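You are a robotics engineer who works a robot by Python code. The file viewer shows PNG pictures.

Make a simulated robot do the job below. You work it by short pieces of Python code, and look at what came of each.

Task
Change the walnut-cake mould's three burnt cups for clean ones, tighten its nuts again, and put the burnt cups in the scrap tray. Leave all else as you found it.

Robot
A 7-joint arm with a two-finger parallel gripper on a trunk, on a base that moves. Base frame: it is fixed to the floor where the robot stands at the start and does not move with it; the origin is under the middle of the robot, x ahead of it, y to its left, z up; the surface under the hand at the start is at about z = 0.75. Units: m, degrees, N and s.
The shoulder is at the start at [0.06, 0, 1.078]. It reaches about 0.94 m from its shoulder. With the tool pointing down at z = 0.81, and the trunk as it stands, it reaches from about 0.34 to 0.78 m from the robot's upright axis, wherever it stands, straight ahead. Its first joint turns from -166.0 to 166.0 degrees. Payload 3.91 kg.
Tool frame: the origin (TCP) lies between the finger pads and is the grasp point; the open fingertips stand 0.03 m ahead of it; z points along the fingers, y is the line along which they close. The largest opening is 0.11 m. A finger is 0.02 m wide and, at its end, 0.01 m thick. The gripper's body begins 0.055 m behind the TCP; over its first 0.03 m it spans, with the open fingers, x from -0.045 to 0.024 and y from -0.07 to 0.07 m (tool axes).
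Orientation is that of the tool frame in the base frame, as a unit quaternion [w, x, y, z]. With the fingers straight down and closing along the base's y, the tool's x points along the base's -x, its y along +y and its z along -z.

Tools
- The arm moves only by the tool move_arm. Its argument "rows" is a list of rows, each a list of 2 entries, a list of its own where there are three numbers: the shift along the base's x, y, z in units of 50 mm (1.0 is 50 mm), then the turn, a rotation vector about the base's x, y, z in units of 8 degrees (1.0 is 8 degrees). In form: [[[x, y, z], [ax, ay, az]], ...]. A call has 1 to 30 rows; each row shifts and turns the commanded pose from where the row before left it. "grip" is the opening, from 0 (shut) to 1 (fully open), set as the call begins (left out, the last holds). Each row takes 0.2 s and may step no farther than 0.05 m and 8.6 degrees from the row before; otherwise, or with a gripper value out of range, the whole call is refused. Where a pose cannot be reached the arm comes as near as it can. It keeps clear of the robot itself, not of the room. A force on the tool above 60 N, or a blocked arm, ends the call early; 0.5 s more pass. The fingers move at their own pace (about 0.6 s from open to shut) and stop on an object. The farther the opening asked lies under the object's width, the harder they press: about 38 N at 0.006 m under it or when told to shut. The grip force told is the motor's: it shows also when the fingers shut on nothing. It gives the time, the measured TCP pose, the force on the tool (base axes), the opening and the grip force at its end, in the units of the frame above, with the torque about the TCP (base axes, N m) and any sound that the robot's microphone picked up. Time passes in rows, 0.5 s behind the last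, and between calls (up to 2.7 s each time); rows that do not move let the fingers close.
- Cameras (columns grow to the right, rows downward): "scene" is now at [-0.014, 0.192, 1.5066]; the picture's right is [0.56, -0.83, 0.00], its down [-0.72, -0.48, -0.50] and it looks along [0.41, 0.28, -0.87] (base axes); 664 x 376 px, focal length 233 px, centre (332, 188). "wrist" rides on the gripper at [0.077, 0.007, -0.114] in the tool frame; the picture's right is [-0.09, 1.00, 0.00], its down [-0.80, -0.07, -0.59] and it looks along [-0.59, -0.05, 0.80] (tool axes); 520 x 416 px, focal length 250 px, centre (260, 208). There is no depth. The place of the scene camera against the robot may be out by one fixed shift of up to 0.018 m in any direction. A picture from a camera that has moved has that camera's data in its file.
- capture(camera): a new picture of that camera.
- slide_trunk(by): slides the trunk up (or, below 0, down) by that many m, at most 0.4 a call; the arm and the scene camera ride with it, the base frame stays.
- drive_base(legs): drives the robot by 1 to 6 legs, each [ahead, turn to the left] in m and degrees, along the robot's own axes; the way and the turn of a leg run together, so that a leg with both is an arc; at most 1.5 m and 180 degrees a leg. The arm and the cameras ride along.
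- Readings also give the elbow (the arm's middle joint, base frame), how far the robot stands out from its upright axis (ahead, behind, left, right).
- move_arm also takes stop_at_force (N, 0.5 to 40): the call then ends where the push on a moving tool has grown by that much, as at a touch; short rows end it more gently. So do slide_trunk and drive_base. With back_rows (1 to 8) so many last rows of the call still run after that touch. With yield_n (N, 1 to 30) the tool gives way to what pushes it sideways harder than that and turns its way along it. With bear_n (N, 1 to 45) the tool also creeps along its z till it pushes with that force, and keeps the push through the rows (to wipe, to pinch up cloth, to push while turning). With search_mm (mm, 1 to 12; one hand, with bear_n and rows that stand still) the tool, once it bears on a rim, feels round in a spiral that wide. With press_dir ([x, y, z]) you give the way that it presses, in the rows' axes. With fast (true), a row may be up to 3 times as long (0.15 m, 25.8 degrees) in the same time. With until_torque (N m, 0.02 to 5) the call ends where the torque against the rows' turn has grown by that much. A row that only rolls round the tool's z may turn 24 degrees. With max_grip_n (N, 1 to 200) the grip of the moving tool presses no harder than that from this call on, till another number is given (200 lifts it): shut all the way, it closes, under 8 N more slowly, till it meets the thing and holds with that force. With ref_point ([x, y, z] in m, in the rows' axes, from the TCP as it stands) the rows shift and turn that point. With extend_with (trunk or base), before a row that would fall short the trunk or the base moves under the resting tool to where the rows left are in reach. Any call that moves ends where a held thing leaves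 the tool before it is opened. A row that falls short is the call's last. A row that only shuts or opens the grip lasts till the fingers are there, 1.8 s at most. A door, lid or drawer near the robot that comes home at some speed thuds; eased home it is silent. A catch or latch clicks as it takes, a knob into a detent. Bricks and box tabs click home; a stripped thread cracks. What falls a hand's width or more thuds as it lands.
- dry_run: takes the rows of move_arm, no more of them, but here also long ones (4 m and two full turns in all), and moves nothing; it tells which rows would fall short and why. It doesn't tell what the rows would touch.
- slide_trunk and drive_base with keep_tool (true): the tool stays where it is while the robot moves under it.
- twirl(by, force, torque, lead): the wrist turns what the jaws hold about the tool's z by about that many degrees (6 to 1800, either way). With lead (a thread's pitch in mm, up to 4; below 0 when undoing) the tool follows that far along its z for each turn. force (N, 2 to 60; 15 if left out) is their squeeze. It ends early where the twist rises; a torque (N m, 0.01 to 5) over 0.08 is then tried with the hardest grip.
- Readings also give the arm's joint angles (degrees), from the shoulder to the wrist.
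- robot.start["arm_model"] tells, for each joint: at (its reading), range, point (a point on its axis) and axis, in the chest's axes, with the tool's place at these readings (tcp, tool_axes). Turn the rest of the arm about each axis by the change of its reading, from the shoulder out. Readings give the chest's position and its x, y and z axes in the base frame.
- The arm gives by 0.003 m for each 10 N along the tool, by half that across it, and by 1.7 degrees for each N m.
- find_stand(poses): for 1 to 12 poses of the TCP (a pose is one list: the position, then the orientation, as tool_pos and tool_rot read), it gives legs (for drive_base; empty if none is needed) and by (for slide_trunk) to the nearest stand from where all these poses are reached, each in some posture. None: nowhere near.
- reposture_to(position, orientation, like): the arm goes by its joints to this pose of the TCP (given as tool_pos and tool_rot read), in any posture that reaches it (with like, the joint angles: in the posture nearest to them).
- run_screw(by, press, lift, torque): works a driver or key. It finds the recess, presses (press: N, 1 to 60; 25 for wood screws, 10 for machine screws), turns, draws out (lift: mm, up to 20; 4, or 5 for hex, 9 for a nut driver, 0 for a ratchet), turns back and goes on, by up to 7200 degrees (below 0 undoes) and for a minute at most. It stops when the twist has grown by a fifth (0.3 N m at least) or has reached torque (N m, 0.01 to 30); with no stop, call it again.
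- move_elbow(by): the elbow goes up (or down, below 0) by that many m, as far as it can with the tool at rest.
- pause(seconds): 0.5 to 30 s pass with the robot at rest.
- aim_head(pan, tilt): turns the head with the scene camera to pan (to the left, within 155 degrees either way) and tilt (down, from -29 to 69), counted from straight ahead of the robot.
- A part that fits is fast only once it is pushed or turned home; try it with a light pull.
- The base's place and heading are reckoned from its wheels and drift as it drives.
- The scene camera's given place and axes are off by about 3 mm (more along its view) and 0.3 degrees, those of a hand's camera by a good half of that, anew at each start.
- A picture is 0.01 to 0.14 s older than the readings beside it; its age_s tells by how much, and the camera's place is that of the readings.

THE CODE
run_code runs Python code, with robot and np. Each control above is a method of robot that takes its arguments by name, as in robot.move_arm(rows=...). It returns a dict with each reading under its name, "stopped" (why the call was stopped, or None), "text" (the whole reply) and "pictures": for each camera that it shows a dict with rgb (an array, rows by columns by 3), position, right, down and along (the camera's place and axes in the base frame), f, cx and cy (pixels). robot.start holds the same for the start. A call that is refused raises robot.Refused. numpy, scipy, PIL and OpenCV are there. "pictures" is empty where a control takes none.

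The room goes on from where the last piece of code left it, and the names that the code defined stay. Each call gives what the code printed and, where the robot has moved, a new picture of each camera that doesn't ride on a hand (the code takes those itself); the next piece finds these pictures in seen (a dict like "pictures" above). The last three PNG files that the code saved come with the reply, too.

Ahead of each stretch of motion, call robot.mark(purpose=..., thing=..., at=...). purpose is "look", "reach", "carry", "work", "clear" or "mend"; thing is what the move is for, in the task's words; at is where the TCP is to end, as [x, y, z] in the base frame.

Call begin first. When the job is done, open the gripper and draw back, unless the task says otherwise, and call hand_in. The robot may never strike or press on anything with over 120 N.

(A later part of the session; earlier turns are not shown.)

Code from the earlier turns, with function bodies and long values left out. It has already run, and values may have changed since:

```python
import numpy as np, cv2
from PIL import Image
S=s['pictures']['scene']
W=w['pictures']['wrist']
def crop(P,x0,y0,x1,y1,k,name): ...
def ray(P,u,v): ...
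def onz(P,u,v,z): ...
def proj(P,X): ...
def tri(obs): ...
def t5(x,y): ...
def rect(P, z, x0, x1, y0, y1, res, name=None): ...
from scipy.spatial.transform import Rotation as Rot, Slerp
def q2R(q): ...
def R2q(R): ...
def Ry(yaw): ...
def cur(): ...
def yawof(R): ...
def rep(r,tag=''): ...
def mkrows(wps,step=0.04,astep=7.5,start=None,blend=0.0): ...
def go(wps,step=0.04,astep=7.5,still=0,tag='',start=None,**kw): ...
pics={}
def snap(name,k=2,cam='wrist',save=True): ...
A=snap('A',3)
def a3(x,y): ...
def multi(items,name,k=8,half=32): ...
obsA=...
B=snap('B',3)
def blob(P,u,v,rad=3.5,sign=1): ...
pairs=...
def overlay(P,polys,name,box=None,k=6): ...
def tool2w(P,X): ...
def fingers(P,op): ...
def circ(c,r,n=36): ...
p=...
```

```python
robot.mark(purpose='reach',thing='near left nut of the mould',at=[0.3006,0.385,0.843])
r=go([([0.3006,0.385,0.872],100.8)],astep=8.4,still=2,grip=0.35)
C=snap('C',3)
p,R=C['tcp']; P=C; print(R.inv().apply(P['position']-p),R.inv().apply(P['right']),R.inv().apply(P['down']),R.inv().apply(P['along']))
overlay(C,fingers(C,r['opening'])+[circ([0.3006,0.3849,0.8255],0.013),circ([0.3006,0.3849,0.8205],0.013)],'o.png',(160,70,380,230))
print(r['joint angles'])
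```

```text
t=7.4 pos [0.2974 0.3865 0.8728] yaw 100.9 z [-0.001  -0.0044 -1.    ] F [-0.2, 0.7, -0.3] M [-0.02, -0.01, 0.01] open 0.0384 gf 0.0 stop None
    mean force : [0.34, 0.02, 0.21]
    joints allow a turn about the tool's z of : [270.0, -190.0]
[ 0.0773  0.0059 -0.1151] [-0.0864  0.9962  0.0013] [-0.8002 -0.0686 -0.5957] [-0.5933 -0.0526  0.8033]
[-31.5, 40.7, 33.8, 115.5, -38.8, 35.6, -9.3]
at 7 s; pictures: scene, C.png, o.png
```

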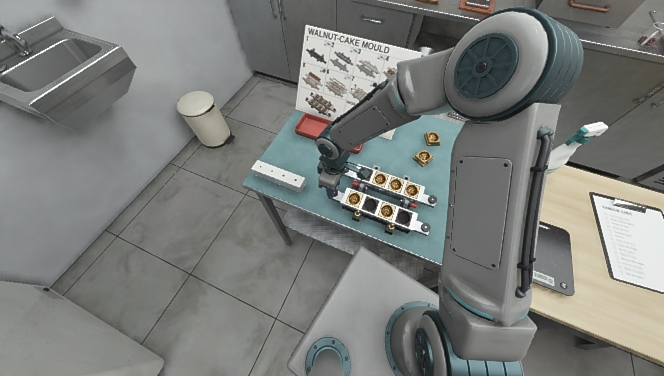

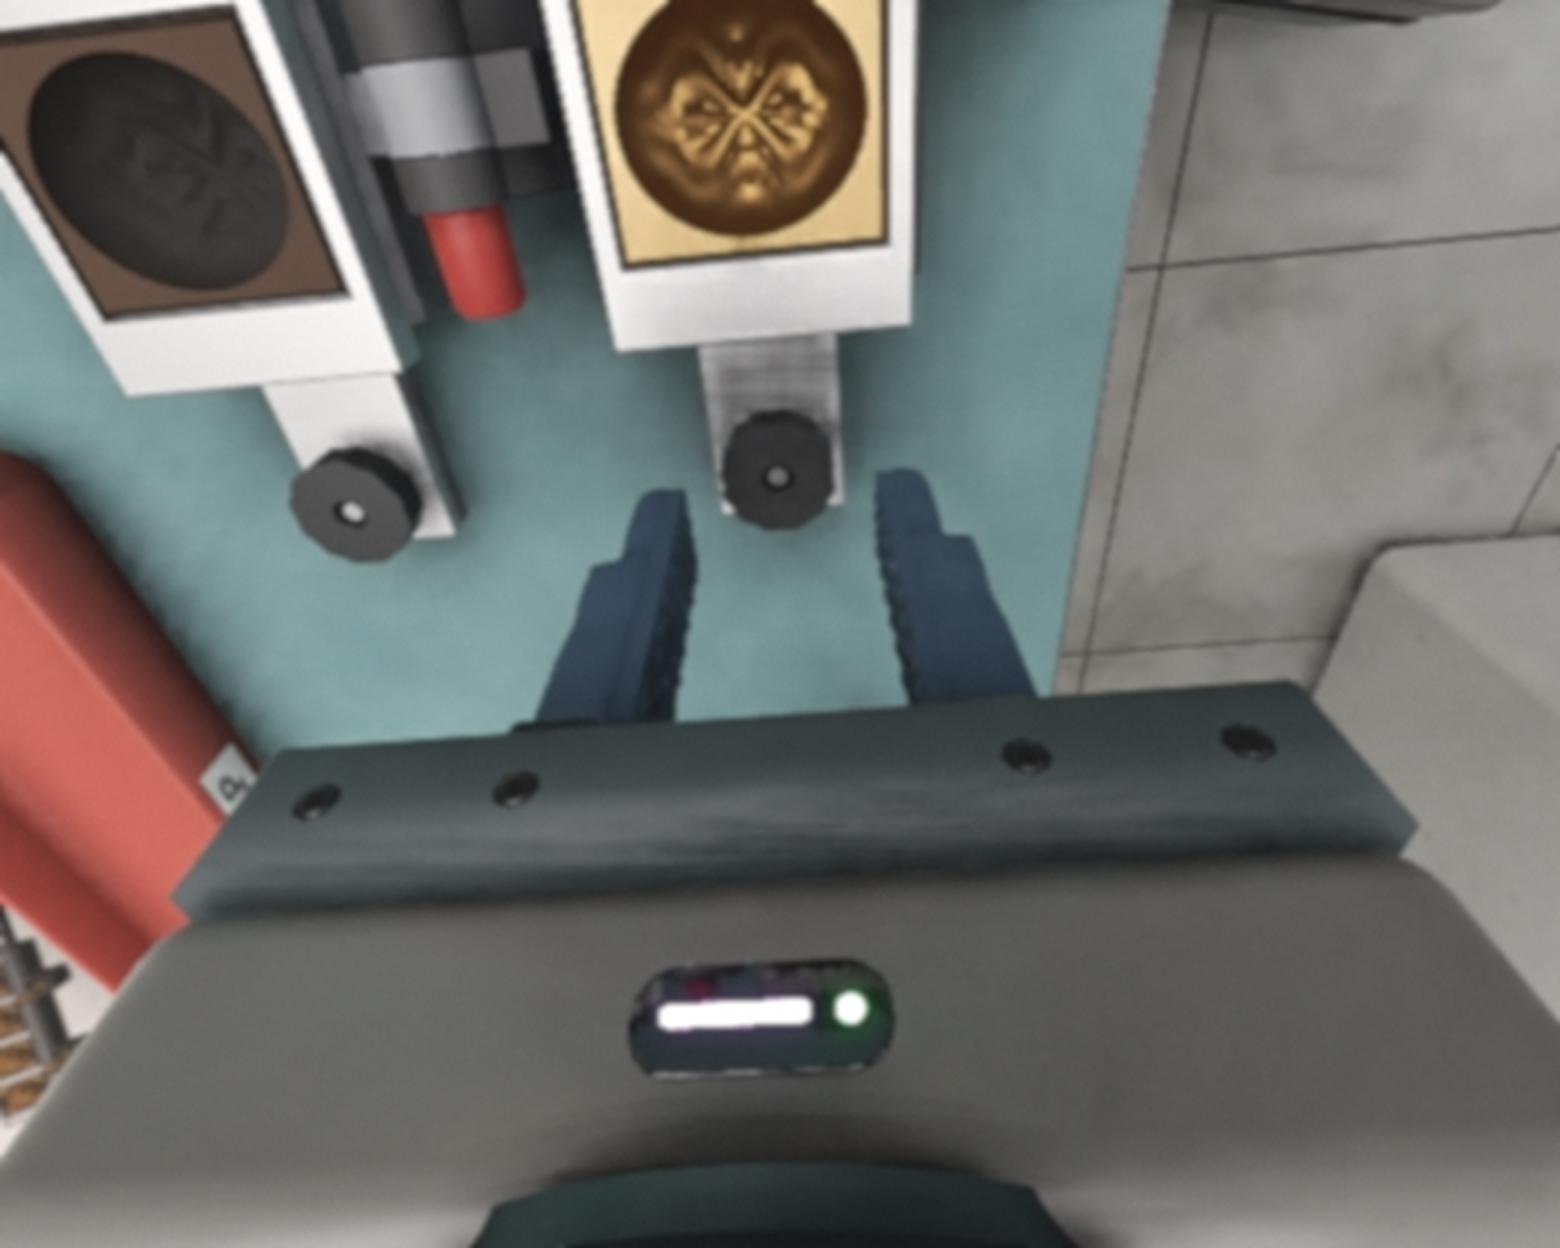

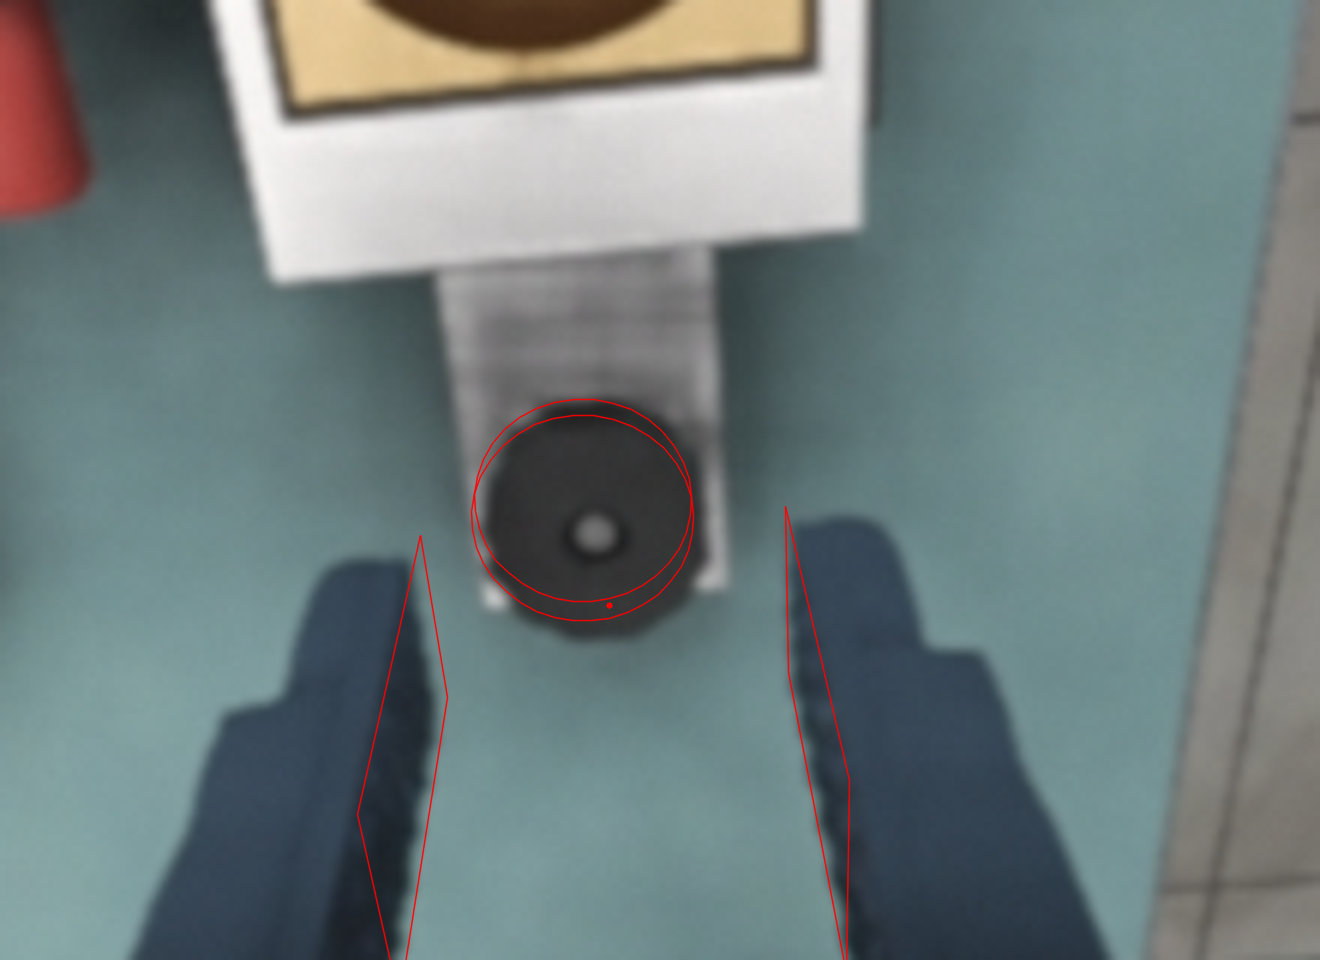

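```python
from scipy.optimize import least_squares
W=dict(W); W['tcp']=(np.array(robot.start['tool_pos']),q2R(robot.start['tool_rot'])); pics['W']=W
def camR(P): 
    M=np.stack([P['right'],P['down'],P['along']],1); return Rot.from_matrix(M)
for n in 'WABC':
    P=pics[n]; p,R=P['tcp']; print(n,R.inv().apply(P['position']-p),(R.inv()*camR(P)).as_rotvec(degrees=True))
O={}
def add(k,**kw):
    for n,uv in kw.items(): O.setdefault(k,{})[n]=uv
for k,(a,b) in pairs.items():
    if k not in('base corner',): add(k,A=a3(*a),B=a3(*b))
add('NL',A=blob(A,*obsA['NL']),B=blob(B,*a3(779,433)),C=blob(C,*a3(777,476),3))
add('FL',A=blob(A,*obsA['FL'],3),C=blob(C,*a3(352,512)))
add('FR',A=blob(A,*obsA['FR'],3),W=blob(W,877/2,149/2,3))
add('frame NL near corner',C=(160+861/6,70+230/6))
add('cup4 a',C=(160+816/6,70+68/6))
add('tab NL near',C=(160+728/6,70+587/6))
add('frame NL far corner',A=a3(1199,311),C=(160+273/6,70+284/6))
add('cup4 d',A=a3(1157,302),C=(160+286/6,70+122/6))
add('farframe',C=a3(402,371)); add('fartab',C=a3(455,535))
add('farframe2',A=a3(1140,577),C=a3(129,396))
add('farcup4a',A=a3(1123,460),C=a3(348,295)); add('farcup4d',A=a3(1106,569),C=a3(105,320)); add('farcup4b',A=a3(1008,468),C=a3(235,6))
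add('farcup1',W=(400+828/9,356/9)); add('fartabR',A=a3(449,514),W=(400+190/9,577/9))
add('farframeR',A=a3(541,497),W=(400+697/9,355/9),B=a3(10,726))
def corr(P,he,dp=np.zeros(6)):
    Rc=camR(P); pos=np.array(P['position'])+Rc.apply(he[:3])+dp[:3]
    Rn=Rot.from_rotvec(dp[3:],degrees=True)*Rc*Rot.from_rotvec(he[3:6],degrees=True); M=Rn.as_matrix()
    Q=dict(P); Q.update(position=pos,right=M[:,0],down=M[:,1],along=M[:,2]); return Q
def BA(O,sp=0.0004,sr=0.08,verbose=True):
    names=sorted({n for k in O for n in O[k]}); keys=list(O)
    X0=np.array([tri([(pics[n],*uv) for n,uv in O[k].items()])[0] for k in keys])
    def un(x): return x[:6],x[6:6+6*len(names)].reshape(-1,6),x[6+6*len(names):].reshape(-1,3)
    def res(x):
        he,dp,X=un(x); Q={n:corr(pics[n],he,dp[i]) for i,n in enumerate(names)}
        r=[(proj(Q[n],X[j])-uv)/0.35 for j,k in enumerate(keys) for n,uv in O[k].items()]
        return np.concatenate(r+[he[:3]/0.0018,he[3:]/0.2,(dp[:,:3]/sp).ravel(),(dp[:,3:]/sr).ravel()])
    x0=np.r_[np.zeros(6+6*len(names)),X0.ravel()]
    s=least_squares(res,x0,loss='soft_l1',x_scale='jac'); he,dp,X=un(s.x)
    print('cost',s.cost,'he',he); 
    if verbose:
        for n,d in zip(names,dp): print(n,d)
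        Q={n:corr(pics[n],he,dp[i]) for i,n in enumerate(names)}
        for j,k in enumerate(keys): print(k,X[j],[np.round(proj(Q[n],X[j])-uv,1).tolist() for n,uv in O[k].items()])
    return he,dict(zip(names,dp)),dict(zip(keys,X))
he,dps,X=BA(O,1e-5,1e-3,False)
he,dps,X=BA(O)
```

```text
W [ 0.0767  0.007  -0.1122] [-27.5242 -30.2244  91.5359]
A [ 0.0779  0.0058 -0.1146] [-27.6498 -30.1086  91.6081]
B [ 0.0764  0.0069 -0.1142] [-27.6264 -29.9989  91.443 ]
C [ 0.0773  0.0059 -0.1151] [-27.6219 -30.246   91.3682]
cost 29.384477479359383 he [-0.001  -0.0016 -0.0015 -0.1614  0.0957  0.3923]
cost 19.89252737533048 he [-0.0008 -0.0011 -0.0008  0.1067  0.0555  0.3398]
A [ 0.0003 -0.      0.     -0.0252 -0.0318 -0.0047]
B [-0.0003 -0.      0.0005  0.0368 -0.0037 -0.0585]
C [ 0.     -0.     -0.0009 -0.031  -0.0074  0.0355]
W [-0.0001  0.0001  0.      0.0242  0.018   0.0025]
frame NL near corner [0.2769 0.3461 0.8314] [[0.1, -0.1], [-0.2, -0.1], [-0.3, 0.1]]
tab NL near [0.2809 0.3968 0.8106] [[-0.1, -0.4], [0.2, 0.4], [0.0, -0.1]]
cup4 a [0.2843 0.3319 0.8321] [[0.5, -0.2], [-0.1, -0.1], [-0.5, -0.2]]
cup4 b [0.2925 0.2895 0.8314] [[0.1, 0.3], [-0.1, -0.2]]
cup4 c [0.3409 0.2988 0.8323] [[0.1, 0.3], [-0.1, -0.2]]
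cup3 a [0.2943 0.2791 0.8315] [[0.0, 0.1], [-0.0, -0.1]]
cup3 b [0.3022 0.2365 0.8314] [[0.1, 0.3], [-0.1, -0.2]]
cup3 c [0.3511 0.2452 0.8314] [[-0.0, -0.1], [0.0, 0.1]]
cup3 d [0.3433 0.2877 0.8318] [[0.0, 0.1], [-0.0, -0.1]]
cup2 a [0.3044 0.2262 0.8307] [[-0.0, -0.1], [0.0, 0.1]]
cup2 d [0.3529 0.2354 0.8329] [[-0.1, -0.4], [0.1, 0.3]]
pin [0.2734 0.2799 0.8513] [[-0.0, -0.1], [0.0, 0.0]]
lug [0.2648 0.2653 0.817 ] [[0.0, 0.1], [-0.0, -0.1]]
farframe [0.3795 0.3655 0.8309] [[-0.2, 0.1], [0.0, 0.3], [0.2, -0.0]]
fartab [0.3831 0.4157 0.8111] [[0.1, -0.1], [0.2, 0.4], [0.1, -0.3]]
farcup1 [0.4245 0.1501 0.8306] [[-0.1, -0.1], [0.0, -0.0], [0.1, 0.1]]
hinge tip [0.3896 0.1879 0.8333] [[-0.1, -0.3], [0.1, 0.2]]
NL [0.2995 0.3847 0.824 ] [[-0.1, 0.0], [0.0, 0.0], [0.1, 0.1]]
FL [0.4016 0.4044 0.8233] [[-0.0, -0.0], [-0.0, 0.0]]
FR [0.4584 0.1057 0.822 ] [[0.0, 0.1], [-0.0, -0.1]]
frame NL far corner [0.3347 0.3565 0.8334] [[-0.1, 0.8], [0.3, 0.0]]
cup4 d [0.3329 0.341  0.8345] [[-0.1, 0.7], [0.2, 0.0]]
farframe2 [0.437  0.3761 0.8319] [[-0.1, -0.2], [-0.1, 0.1]]
farcup4a [0.3881 0.3519 0.8293] [[-0.1, -0.5], [-0.1, 0.1]]
farcup4d [0.4334 0.3598 0.8343] [[0.1, 0.1], [0.0, -0.1]]
farcup4b [0.3936 0.3084 0.8333] [[-0.1, -0.3], [-0.1, 0.0]]
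fartabR [0.4458 0.0874 0.808 ] [[0.1, 0.2], [-0.1, -0.2]]
farframeR [0.4228 0.1336 0.83  ] [[0.1, 0.3], [0.0, 0.1], [-0.1, -0.3]]
at 7 s; pictures: none, as the robot has not moved
```

```python
HE=he.copy()
Ttc=[]
def addT(P):
    p,R=P['tcp']; Ttc.append(np.r_[R.inv().apply(P['position']-p),(R.inv()*camR(P)).as_rotvec(degrees=True)])
for n in 'WABC': addT(pics[n])
def est(P=None):
    # tool pose from the wrist camera's reported place (less noisy than one tool reading)
    if P is None:
        P=dict(robot.capture(camera='wrist')['pictures']['wrist']); P['tcp']=cur(); addT(P)
    T=np.mean(Ttc,0); R=camR(P)*Rot.from_rotvec(T[3:],degrees=True).inv()
    return np.array(P['position'])-R.apply(T[:3]),R
def show(e,tag='est'): print(tag,e[0],'yaw %.2f'%yawof(e[1]),e[1].as_matrix()[:,2])
e=est(C); show(e)
NL=np.array([0.2995,0.3847]); 
r=go([([*NL,0.8445],100.8)],step=0.012,start=e,still=2,stop_at_force=8)
D=snap('D',3); addT(D); show(est(D))
overlay(corr(D,HE),[circ([*NL,0.8255],0.013),circ([*NL,0.8205],0.013)]+fingers(D,r['opening']),'o.png',(160,100,380,260))
```

```text
est [0.298  0.3866 0.874 ] yaw 100.96 [ 0.0002 -0.0027 -1.    ]
 t=9.3 pos [0.299  0.3846 0.8441] yaw 100.9 z [ 0.0015 -0.0013 -1.    ] F [0.1, 0.0, 0.0] M [0.03, 0.02, 0.0] open 0.0384 gf 0.1 stop None
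    mean force : [0.27, 0.16, 0.13]
    joints allow a turn about the tool's z of : [270.0, -190.0]
est [0.2993 0.3843 0.8435] yaw 100.93 [ 0.0006 -0.0025 -1.    ]
at 9 s; pictures: scene, D.png, o.png
```

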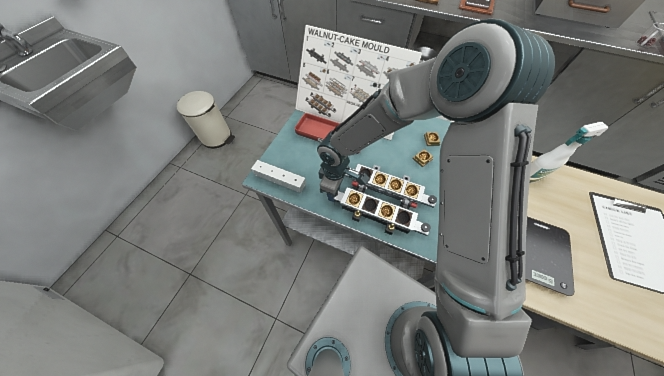

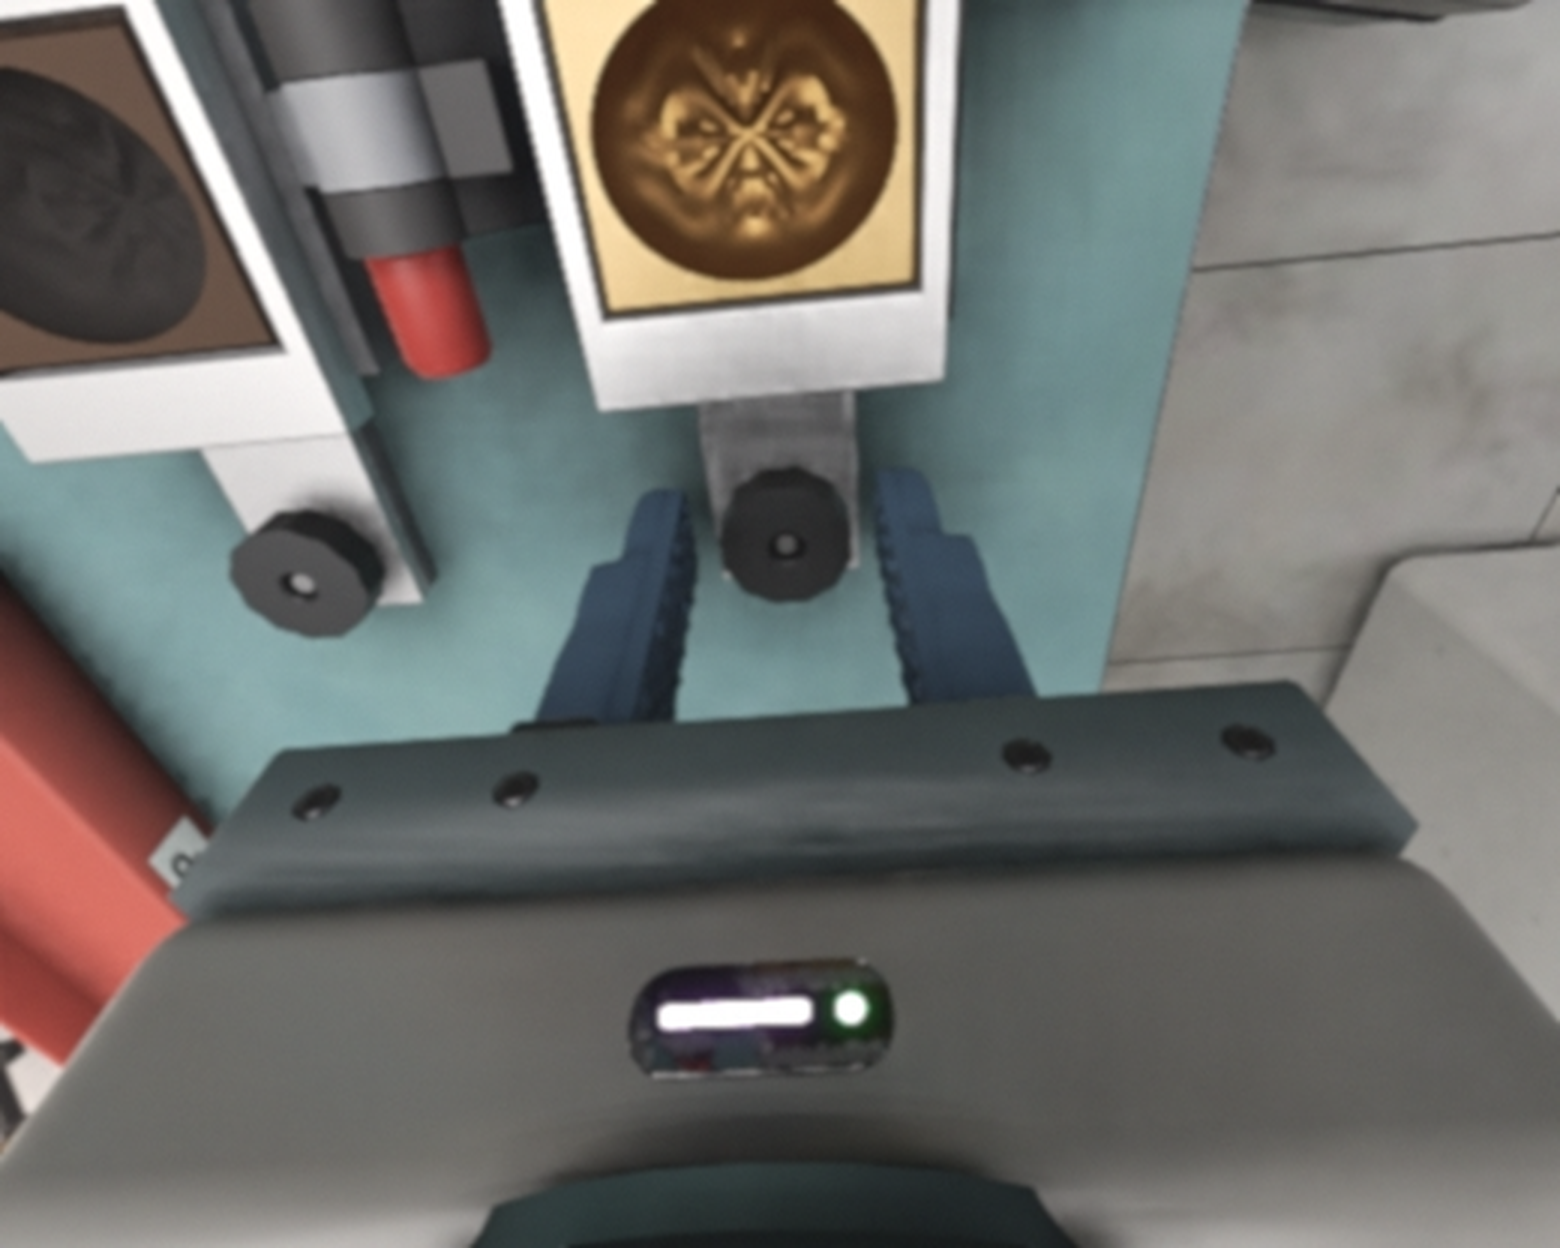

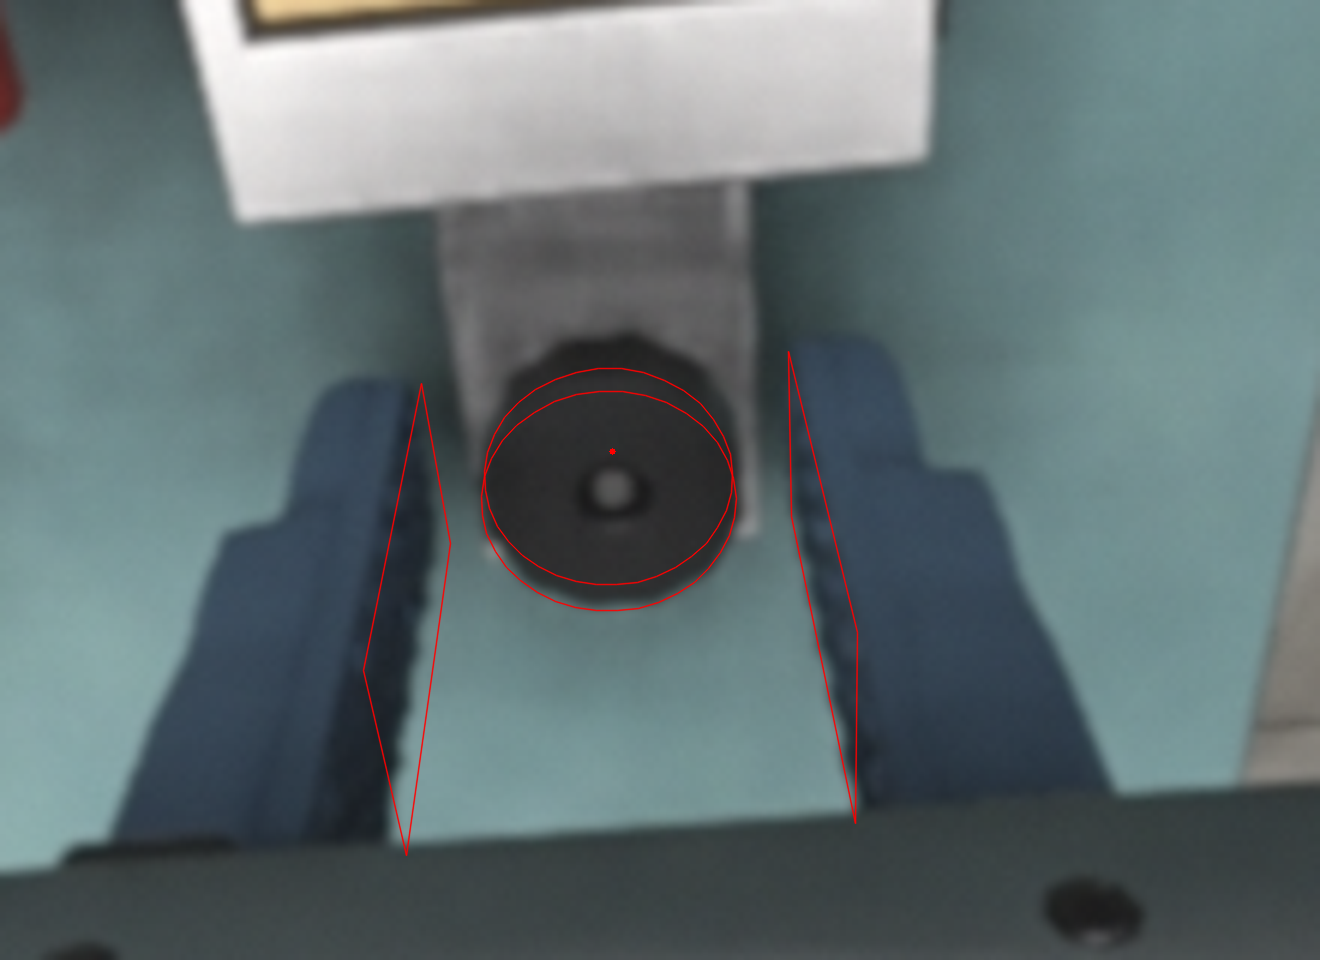

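```python
robot.mark(purpose='work',thing='near left nut: undo',at=[*NL,0.85])
r=rep(robot.twirl(by=-1080,force=20,torque=0.8,lead=-1.0))
print(r['text'])
E=snap('E',3); addT(E); show(est(E))
```

```text
t=78.8 pos [0.299  0.3847 0.8456] yaw -88.5 z [ 0.0156 -0.004  -0.9999] F [-0.6, 1.1, 0.2] M [0.0, 0.02, 0.02] open 0.0425 gf 0.0 stop None
    mean force : [0.12, -0.35, 0.12]
    fingers rolled : -1070.0
    strokes : 7
clock: 78.8
tool_pos: [0.299, 0.3847, 0.8456]
tool_rot: [0.007, 0.698, 0.716, 0.004]
contact_force: [-0.6, 1.1, 0.2]
mean force: [0.12, -0.35, 0.12]
moment: [0.0, 0.02, 0.02]
opening: 0.0425
gripper_force: 0.0
joint angles: [-17.4, 54.7, 53.7, 115.9, -65.9, 47.1, -159.6]
elbow: [0.3574, 0.1236, 1.2809]
trunk travel left (down, up): [-0.523, 0.087]
robot x, y, heading: [-0.0024, 0.0001, 0.0]
stands out: [0.439, 0.25, 0.488, 0.258]
chest position: [-0.0002, 0.0001, 1.0783]
chest axes: [[1.0, 0.0001, -0.0001], [-0.0001, 1.0, -0.0002], [0.0001, 0.0002, 1.0]]
head pan, tilt: [33.8, 60.3]
fingers rolled: -1070.0
strokes: 7
est [0.299  0.385  0.8463] yaw -88.60 [ 0.0161 -0.0045 -0.9999]
at 79 s; pictures: scene, E.png
```

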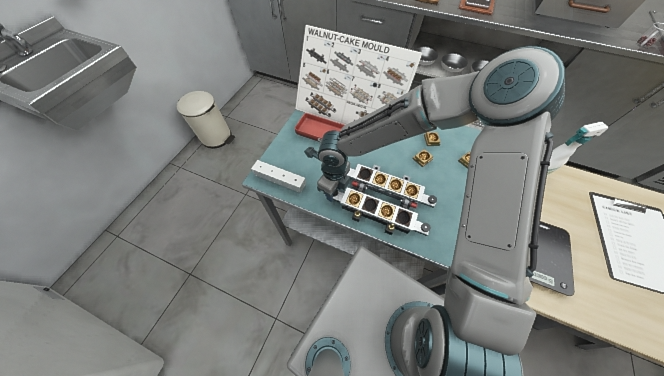

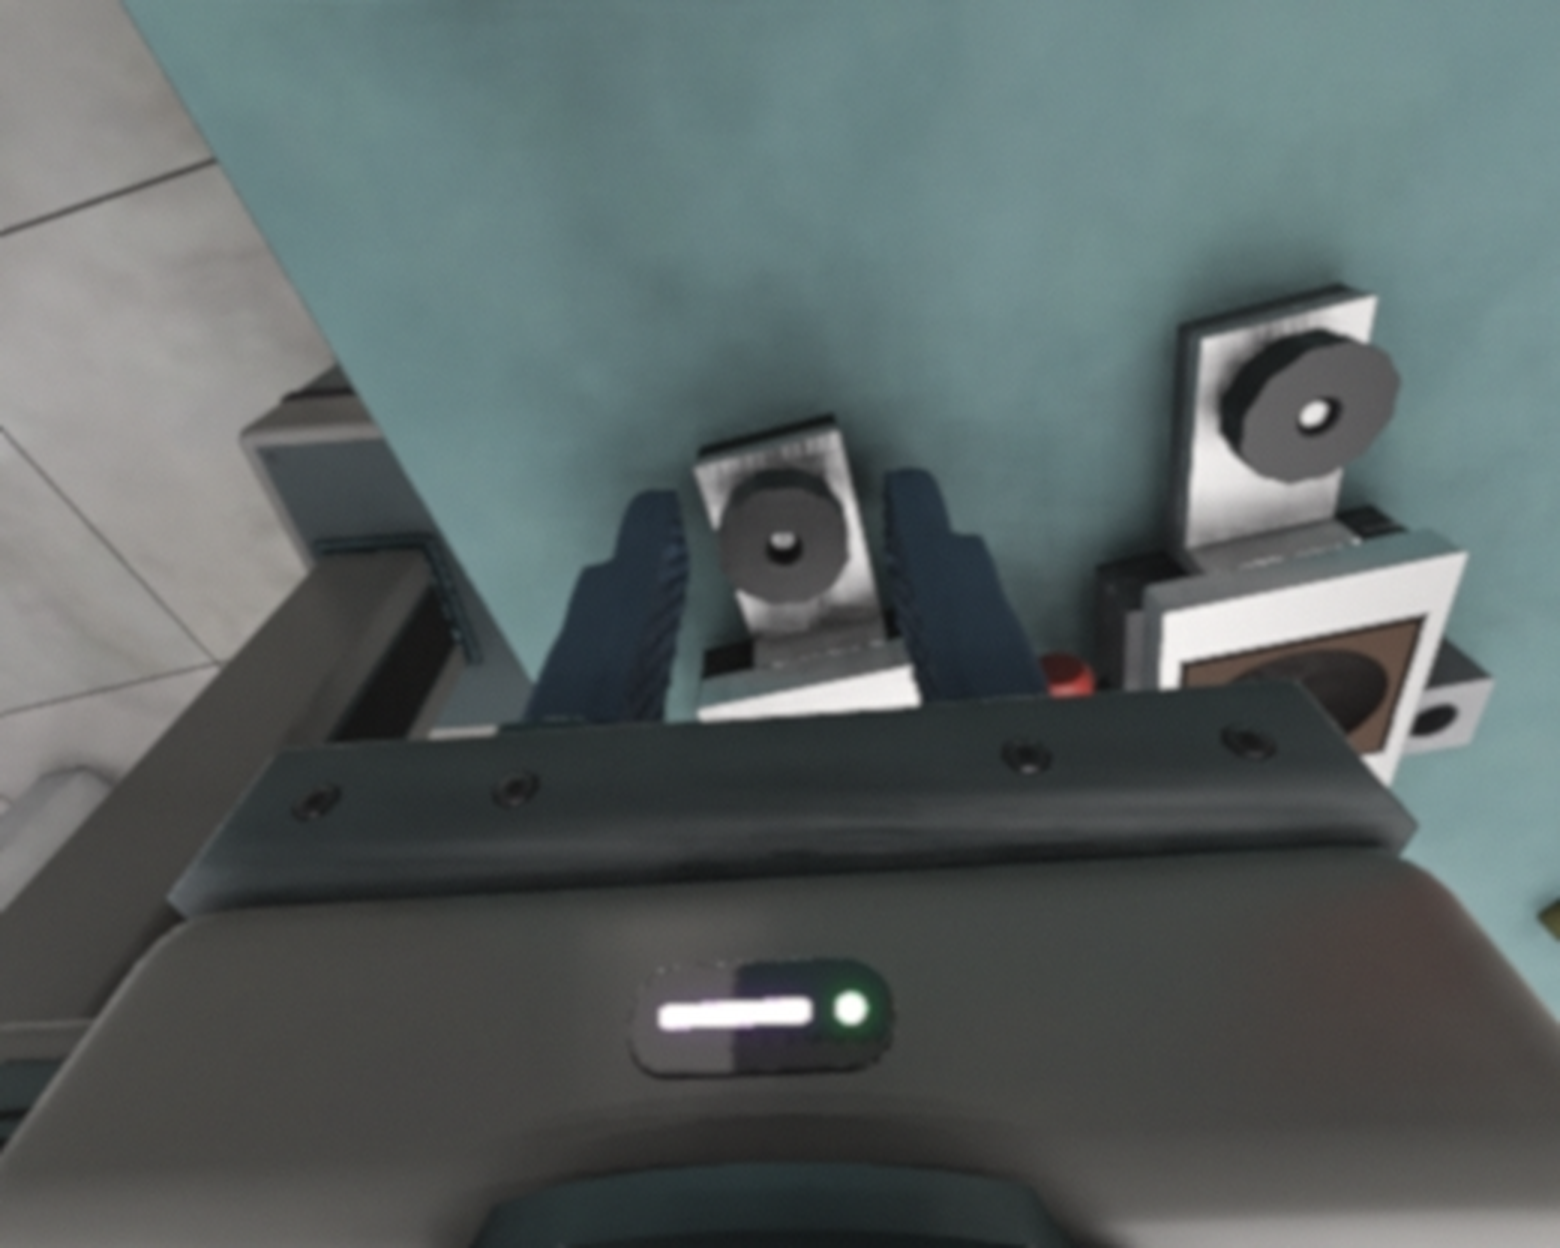

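```python
import time
t0=time.time()
r=rep(robot.twirl(by=-1800,force=15,lead=-1.0))
print(r['text'], time.time()-t0)
F=snap('F',3); addT(F); show(est(F))
```

```text
t=119.7 pos [0.2992 0.3842 0.8522] yaw -88.2 z [ 0.017  -0.0026 -0.9999] F [0.0, 0.8, -0.4] M [0.03, 0.0, 0.01] open 0.0275 gf 13.3 stop it has come off its thread and is still held
    fingers rolled : -540.0
    strokes : 4
clock: 119.7
tool_pos: [0.2992, 0.3842, 0.8522]
tool_rot: [0.007, 0.696, 0.718, 0.005]
contact_force: [0.0, 0.8, -0.4]
moment: [0.03, 0.0, 0.01]
opening: 0.0275
gripper_force: 13.3
joint angles: [-17.2, 53.5, 53.7, 116.2, -64.8, 46.8, -160.6]
elbow: [0.3549, 0.1238, 1.2856]
trunk travel left (down, up): [-0.523, 0.087]
robot x, y, heading: [-0.0024, 0.0001, 0.0]
stands out: [0.435, 0.25, 0.487, 0.258]
chest position: [-0.0001, 0.0002, 1.0783]
chest axes: [[1.0, 0.0001, -0.0001], [-0.0001, 1.0, -0.0003], [0.0001, 0.0003, 1.0]]
head pan, tilt: [33.8, 60.3]
fingers rolled: -540.0
strokes: 4
stopped: it has come off its thread and is still held 64.1889054775238
est [0.299  0.3839 0.852 ] yaw -88.18 [ 0.0163 -0.0018 -0.9999]
at 120 s; pictures: scene, F.png
```

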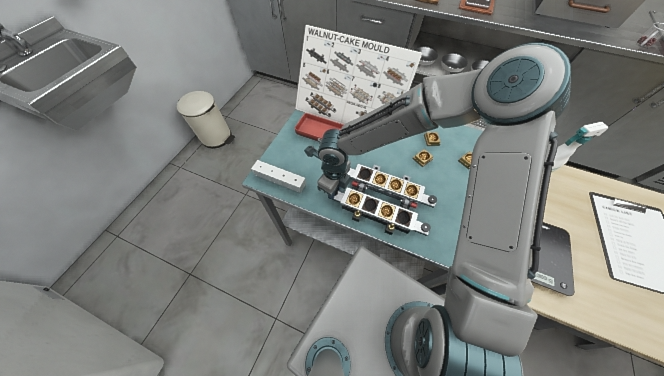

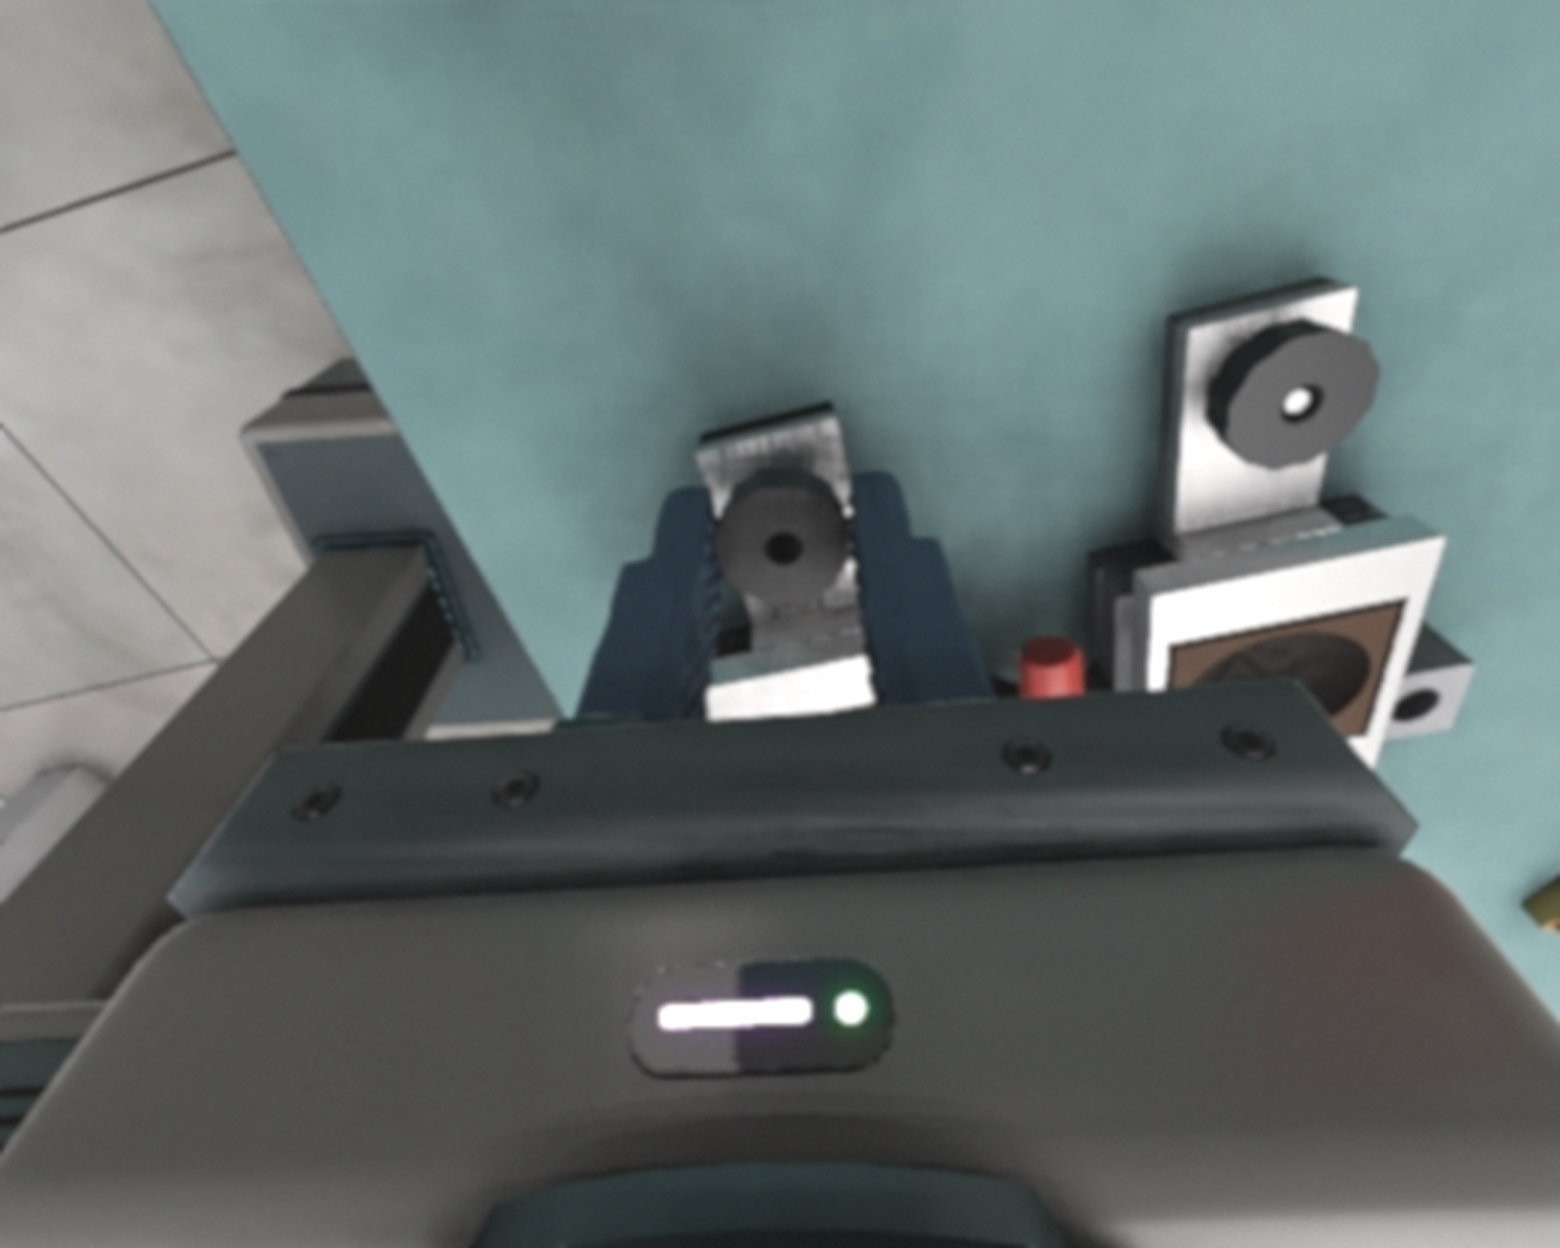

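```python
ang=np.radians(10.8); Vv=np.array([np.cos(ang),np.sin(ang),0]); Uu=np.array([-np.sin(ang),np.cos(ang),0]); Zz=np.array([0,0,1.])
def m2w(u,v,z): return np.r_[NL,0]+u*Uu+v*Vv+z*Zz
def w2m(X): d=np.asarray(X)-np.r_[NL,0]; return np.array([d@Uu,d@Vv,d@Zz])
for z in (0.77,0.78,0.79,0.80):
    print(z,[w2m(onz(corr(P,HE),*a3(*uv),z))[:2] for P,uv in ((B,(10,137)),(B,(1090,4)),(C,(1168,2)),(C,(1053,690)),(F,(150,2)),(F,(550,700)))])
# scene shift from known points
pts=[(np.r_[NL,0.824],t5(469,412)),([0.4016,0.4044,0.8233],t5(527,292)),([0.4584,0.1057,0.823],t5(962,446)),([0.3563,0.086,0.823],t5(929,586))]
obs=[(np.array(X_),blob(S,*uv,1.6)) for X_,uv in pts]
def rs(d): 
    Q=dict(S); Q['position']=S['position']+d; return np.concatenate([(proj(Q,X_)-uv)/0.3 for X_,uv in obs]+[d/0.012])
s_=least_squares(rs,np.zeros(3)); print(s_.x,s_.fun); S2=dict(S); S2['position']=S['position']+s_.x
def rectm(P,z,u0,u1,v0,v1,res,name=None,grid=0.05):
    us=np.arange(u1,u0,-res); vs=np.arange(v1,v0,-res); Vg,Ug=np.meshgrid(vs,us,indexing='ij')
    Xw=np.r_[NL,z]+Ug[...,None]*Uu+Vg[...,None]*Vv; uv=proj(P,Xw)
    im=cv2.remap(P['rgb'],(uv[...,0]-.5).astype(np.float32),(uv[...,1]-.5).astype(np.float32),cv2.INTER_CUBIC).copy()
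    if grid:
        for u in np.arange(np.ceil(u0/grid),u1/grid)*grid:
            x=int(round((u1-u)/res)); cv2.putText(im,'%.0f'%(u*1000),(x-12,12),0,0.4,(255,0,0))
            for v in np.arange(np.ceil(v0/grid),v1/grid)*grid:
                y=int(round((v1-v)/res)); cv2.drawMarker(im,(x,y),(255,0,0),0,7); cv2.putText(im,'%.0f'%(v*1000),(0,y+4),0,0.4,(255,0,0))
    if name: Image.fromarray(im).save(name)
    return im
_=rectm(S2,0.785,-0.56,0.40,-0.12,0.56,0.0007,'top.png')
print(w2m(tri([(corr(B,HE),*a3(1350,339)),(S2,*t5(278,350))])[0]))
```

```text
0.77 [array([-0.2027, -0.0833]), array([ 0.087 , -0.0828]), array([-0.0814, -0.0957]), array([ 0.1245, -0.0956]), array([ 0.1172, -0.0994]), array([-0.0754, -0.1016])]
0.78 [array([-0.1941, -0.0831]), array([ 0.0837, -0.0826]), array([-0.0812, -0.0916]), array([ 0.1153, -0.0915]), array([ 0.1151, -0.0935]), array([-0.0676, -0.0956])]
0.79 [array([-0.1855, -0.0829]), array([ 0.0804, -0.0824]), array([-0.0809, -0.0875]), array([ 0.1061, -0.0874]), array([ 0.113 , -0.0876]), array([-0.0599, -0.0897])]
0.8 [array([-0.177 , -0.0826]), array([ 0.0772, -0.0822]), array([-0.0807, -0.0834]), array([ 0.0969, -0.0833]), array([ 0.111 , -0.0818]), array([-0.0521, -0.0837])]
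[ 0.0041 -0.0063 -0.0065] [ 0.4558  0.4102 -0.6099  0.5936 -0.1765 -1.0175  0.3228  0.0791  0.3439 -0.5274 -0.5405]
[ 0.1329 -0.0145  0.8389]
at 120 s; pictures: top.png
```

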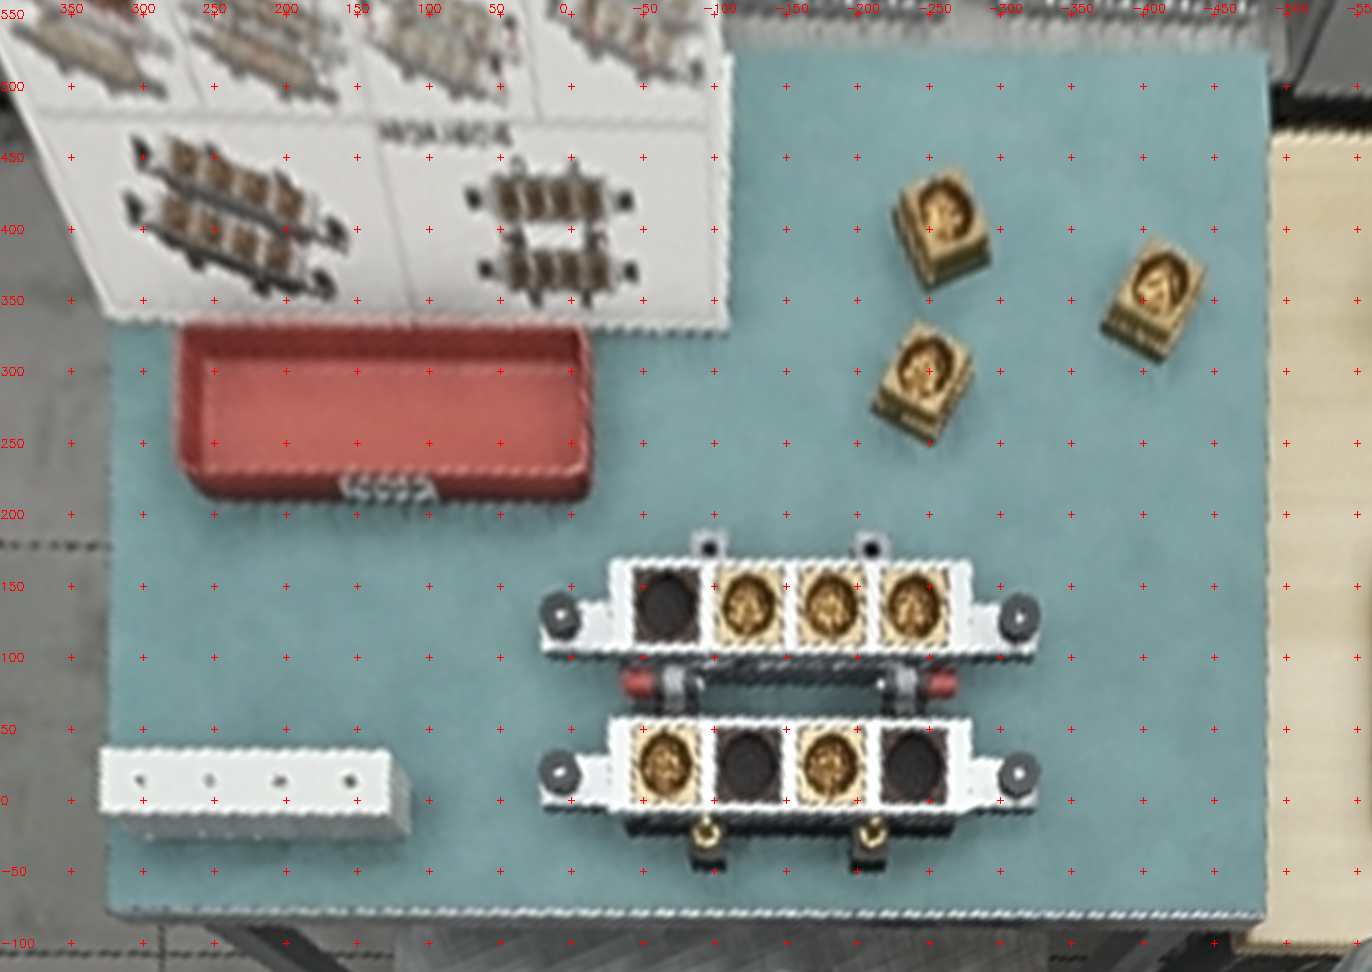

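```python
park={'NL':m2w(0.062,0.0,0)}
pk=park['NL']; e=est(F)
robot.mark(purpose='carry',thing='near left nut',at=[pk[0],pk[1],0.833])
r=go([(e[0]+[0,0,0.016],e[1],0.008),([*m2w(0.025,0,0)[:2],0.872],250),([pk[0],pk[1],0.862],218),([pk[0],pk[1],0.841],195)],step=0.02,astep=8.2,start=e)
G=snap('G',2); addT(G); e=est(G); show(e)
r=go([([pk[0],pk[1],0.829],190.8)],step=0.004,start=e,stop_at_force=3)
H=snap('H',2); addT(H); show(est(H)); print(r['joint angles'])
```

```text
t=122.6 pos [0.2879 0.4462 0.8398] yaw -165.3 z [ 0.0003 -0.002  -1.    ] F [0.3, 0.2, -0.4] M [0.02, -0.01, -0.02] open 0.027 gf 36.7 stop None
    joints allow a turn about the tool's z of : [350.0, -90.0]
est [0.2886 0.4465 0.8405] yaw -165.31 [-0.0023 -0.0006 -1.    ]
 t=124.0 pos [0.2882 0.4467 0.8312] yaw -168.6 z [ 0.  0. -1.] F [-0.2, -0.7, 1.4] M [-0.03, -0.06, 0.01] open 0.027 gf 36.6 stop stopped in row 3: the force on the tool changed by as much as was asked; the commanded pose now lies on the row's line, as far along as the tool got
    joints allow a turn about the tool's z of : [350.0, -90.0]
    stopped in row 3 : the force on the tool changed by as much as was asked; the commanded pose now lies on the row's line, as far along as the tool got
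est [0.2887 0.4455 0.8318] yaw -168.65 [ 0.0002 -0.0022 -1.    ]
[-34.9, 52.1, 37.7, 105.5, -48.5, 40.1, -90.2]
at 124 s; pictures: scene, G.png, H.png
```

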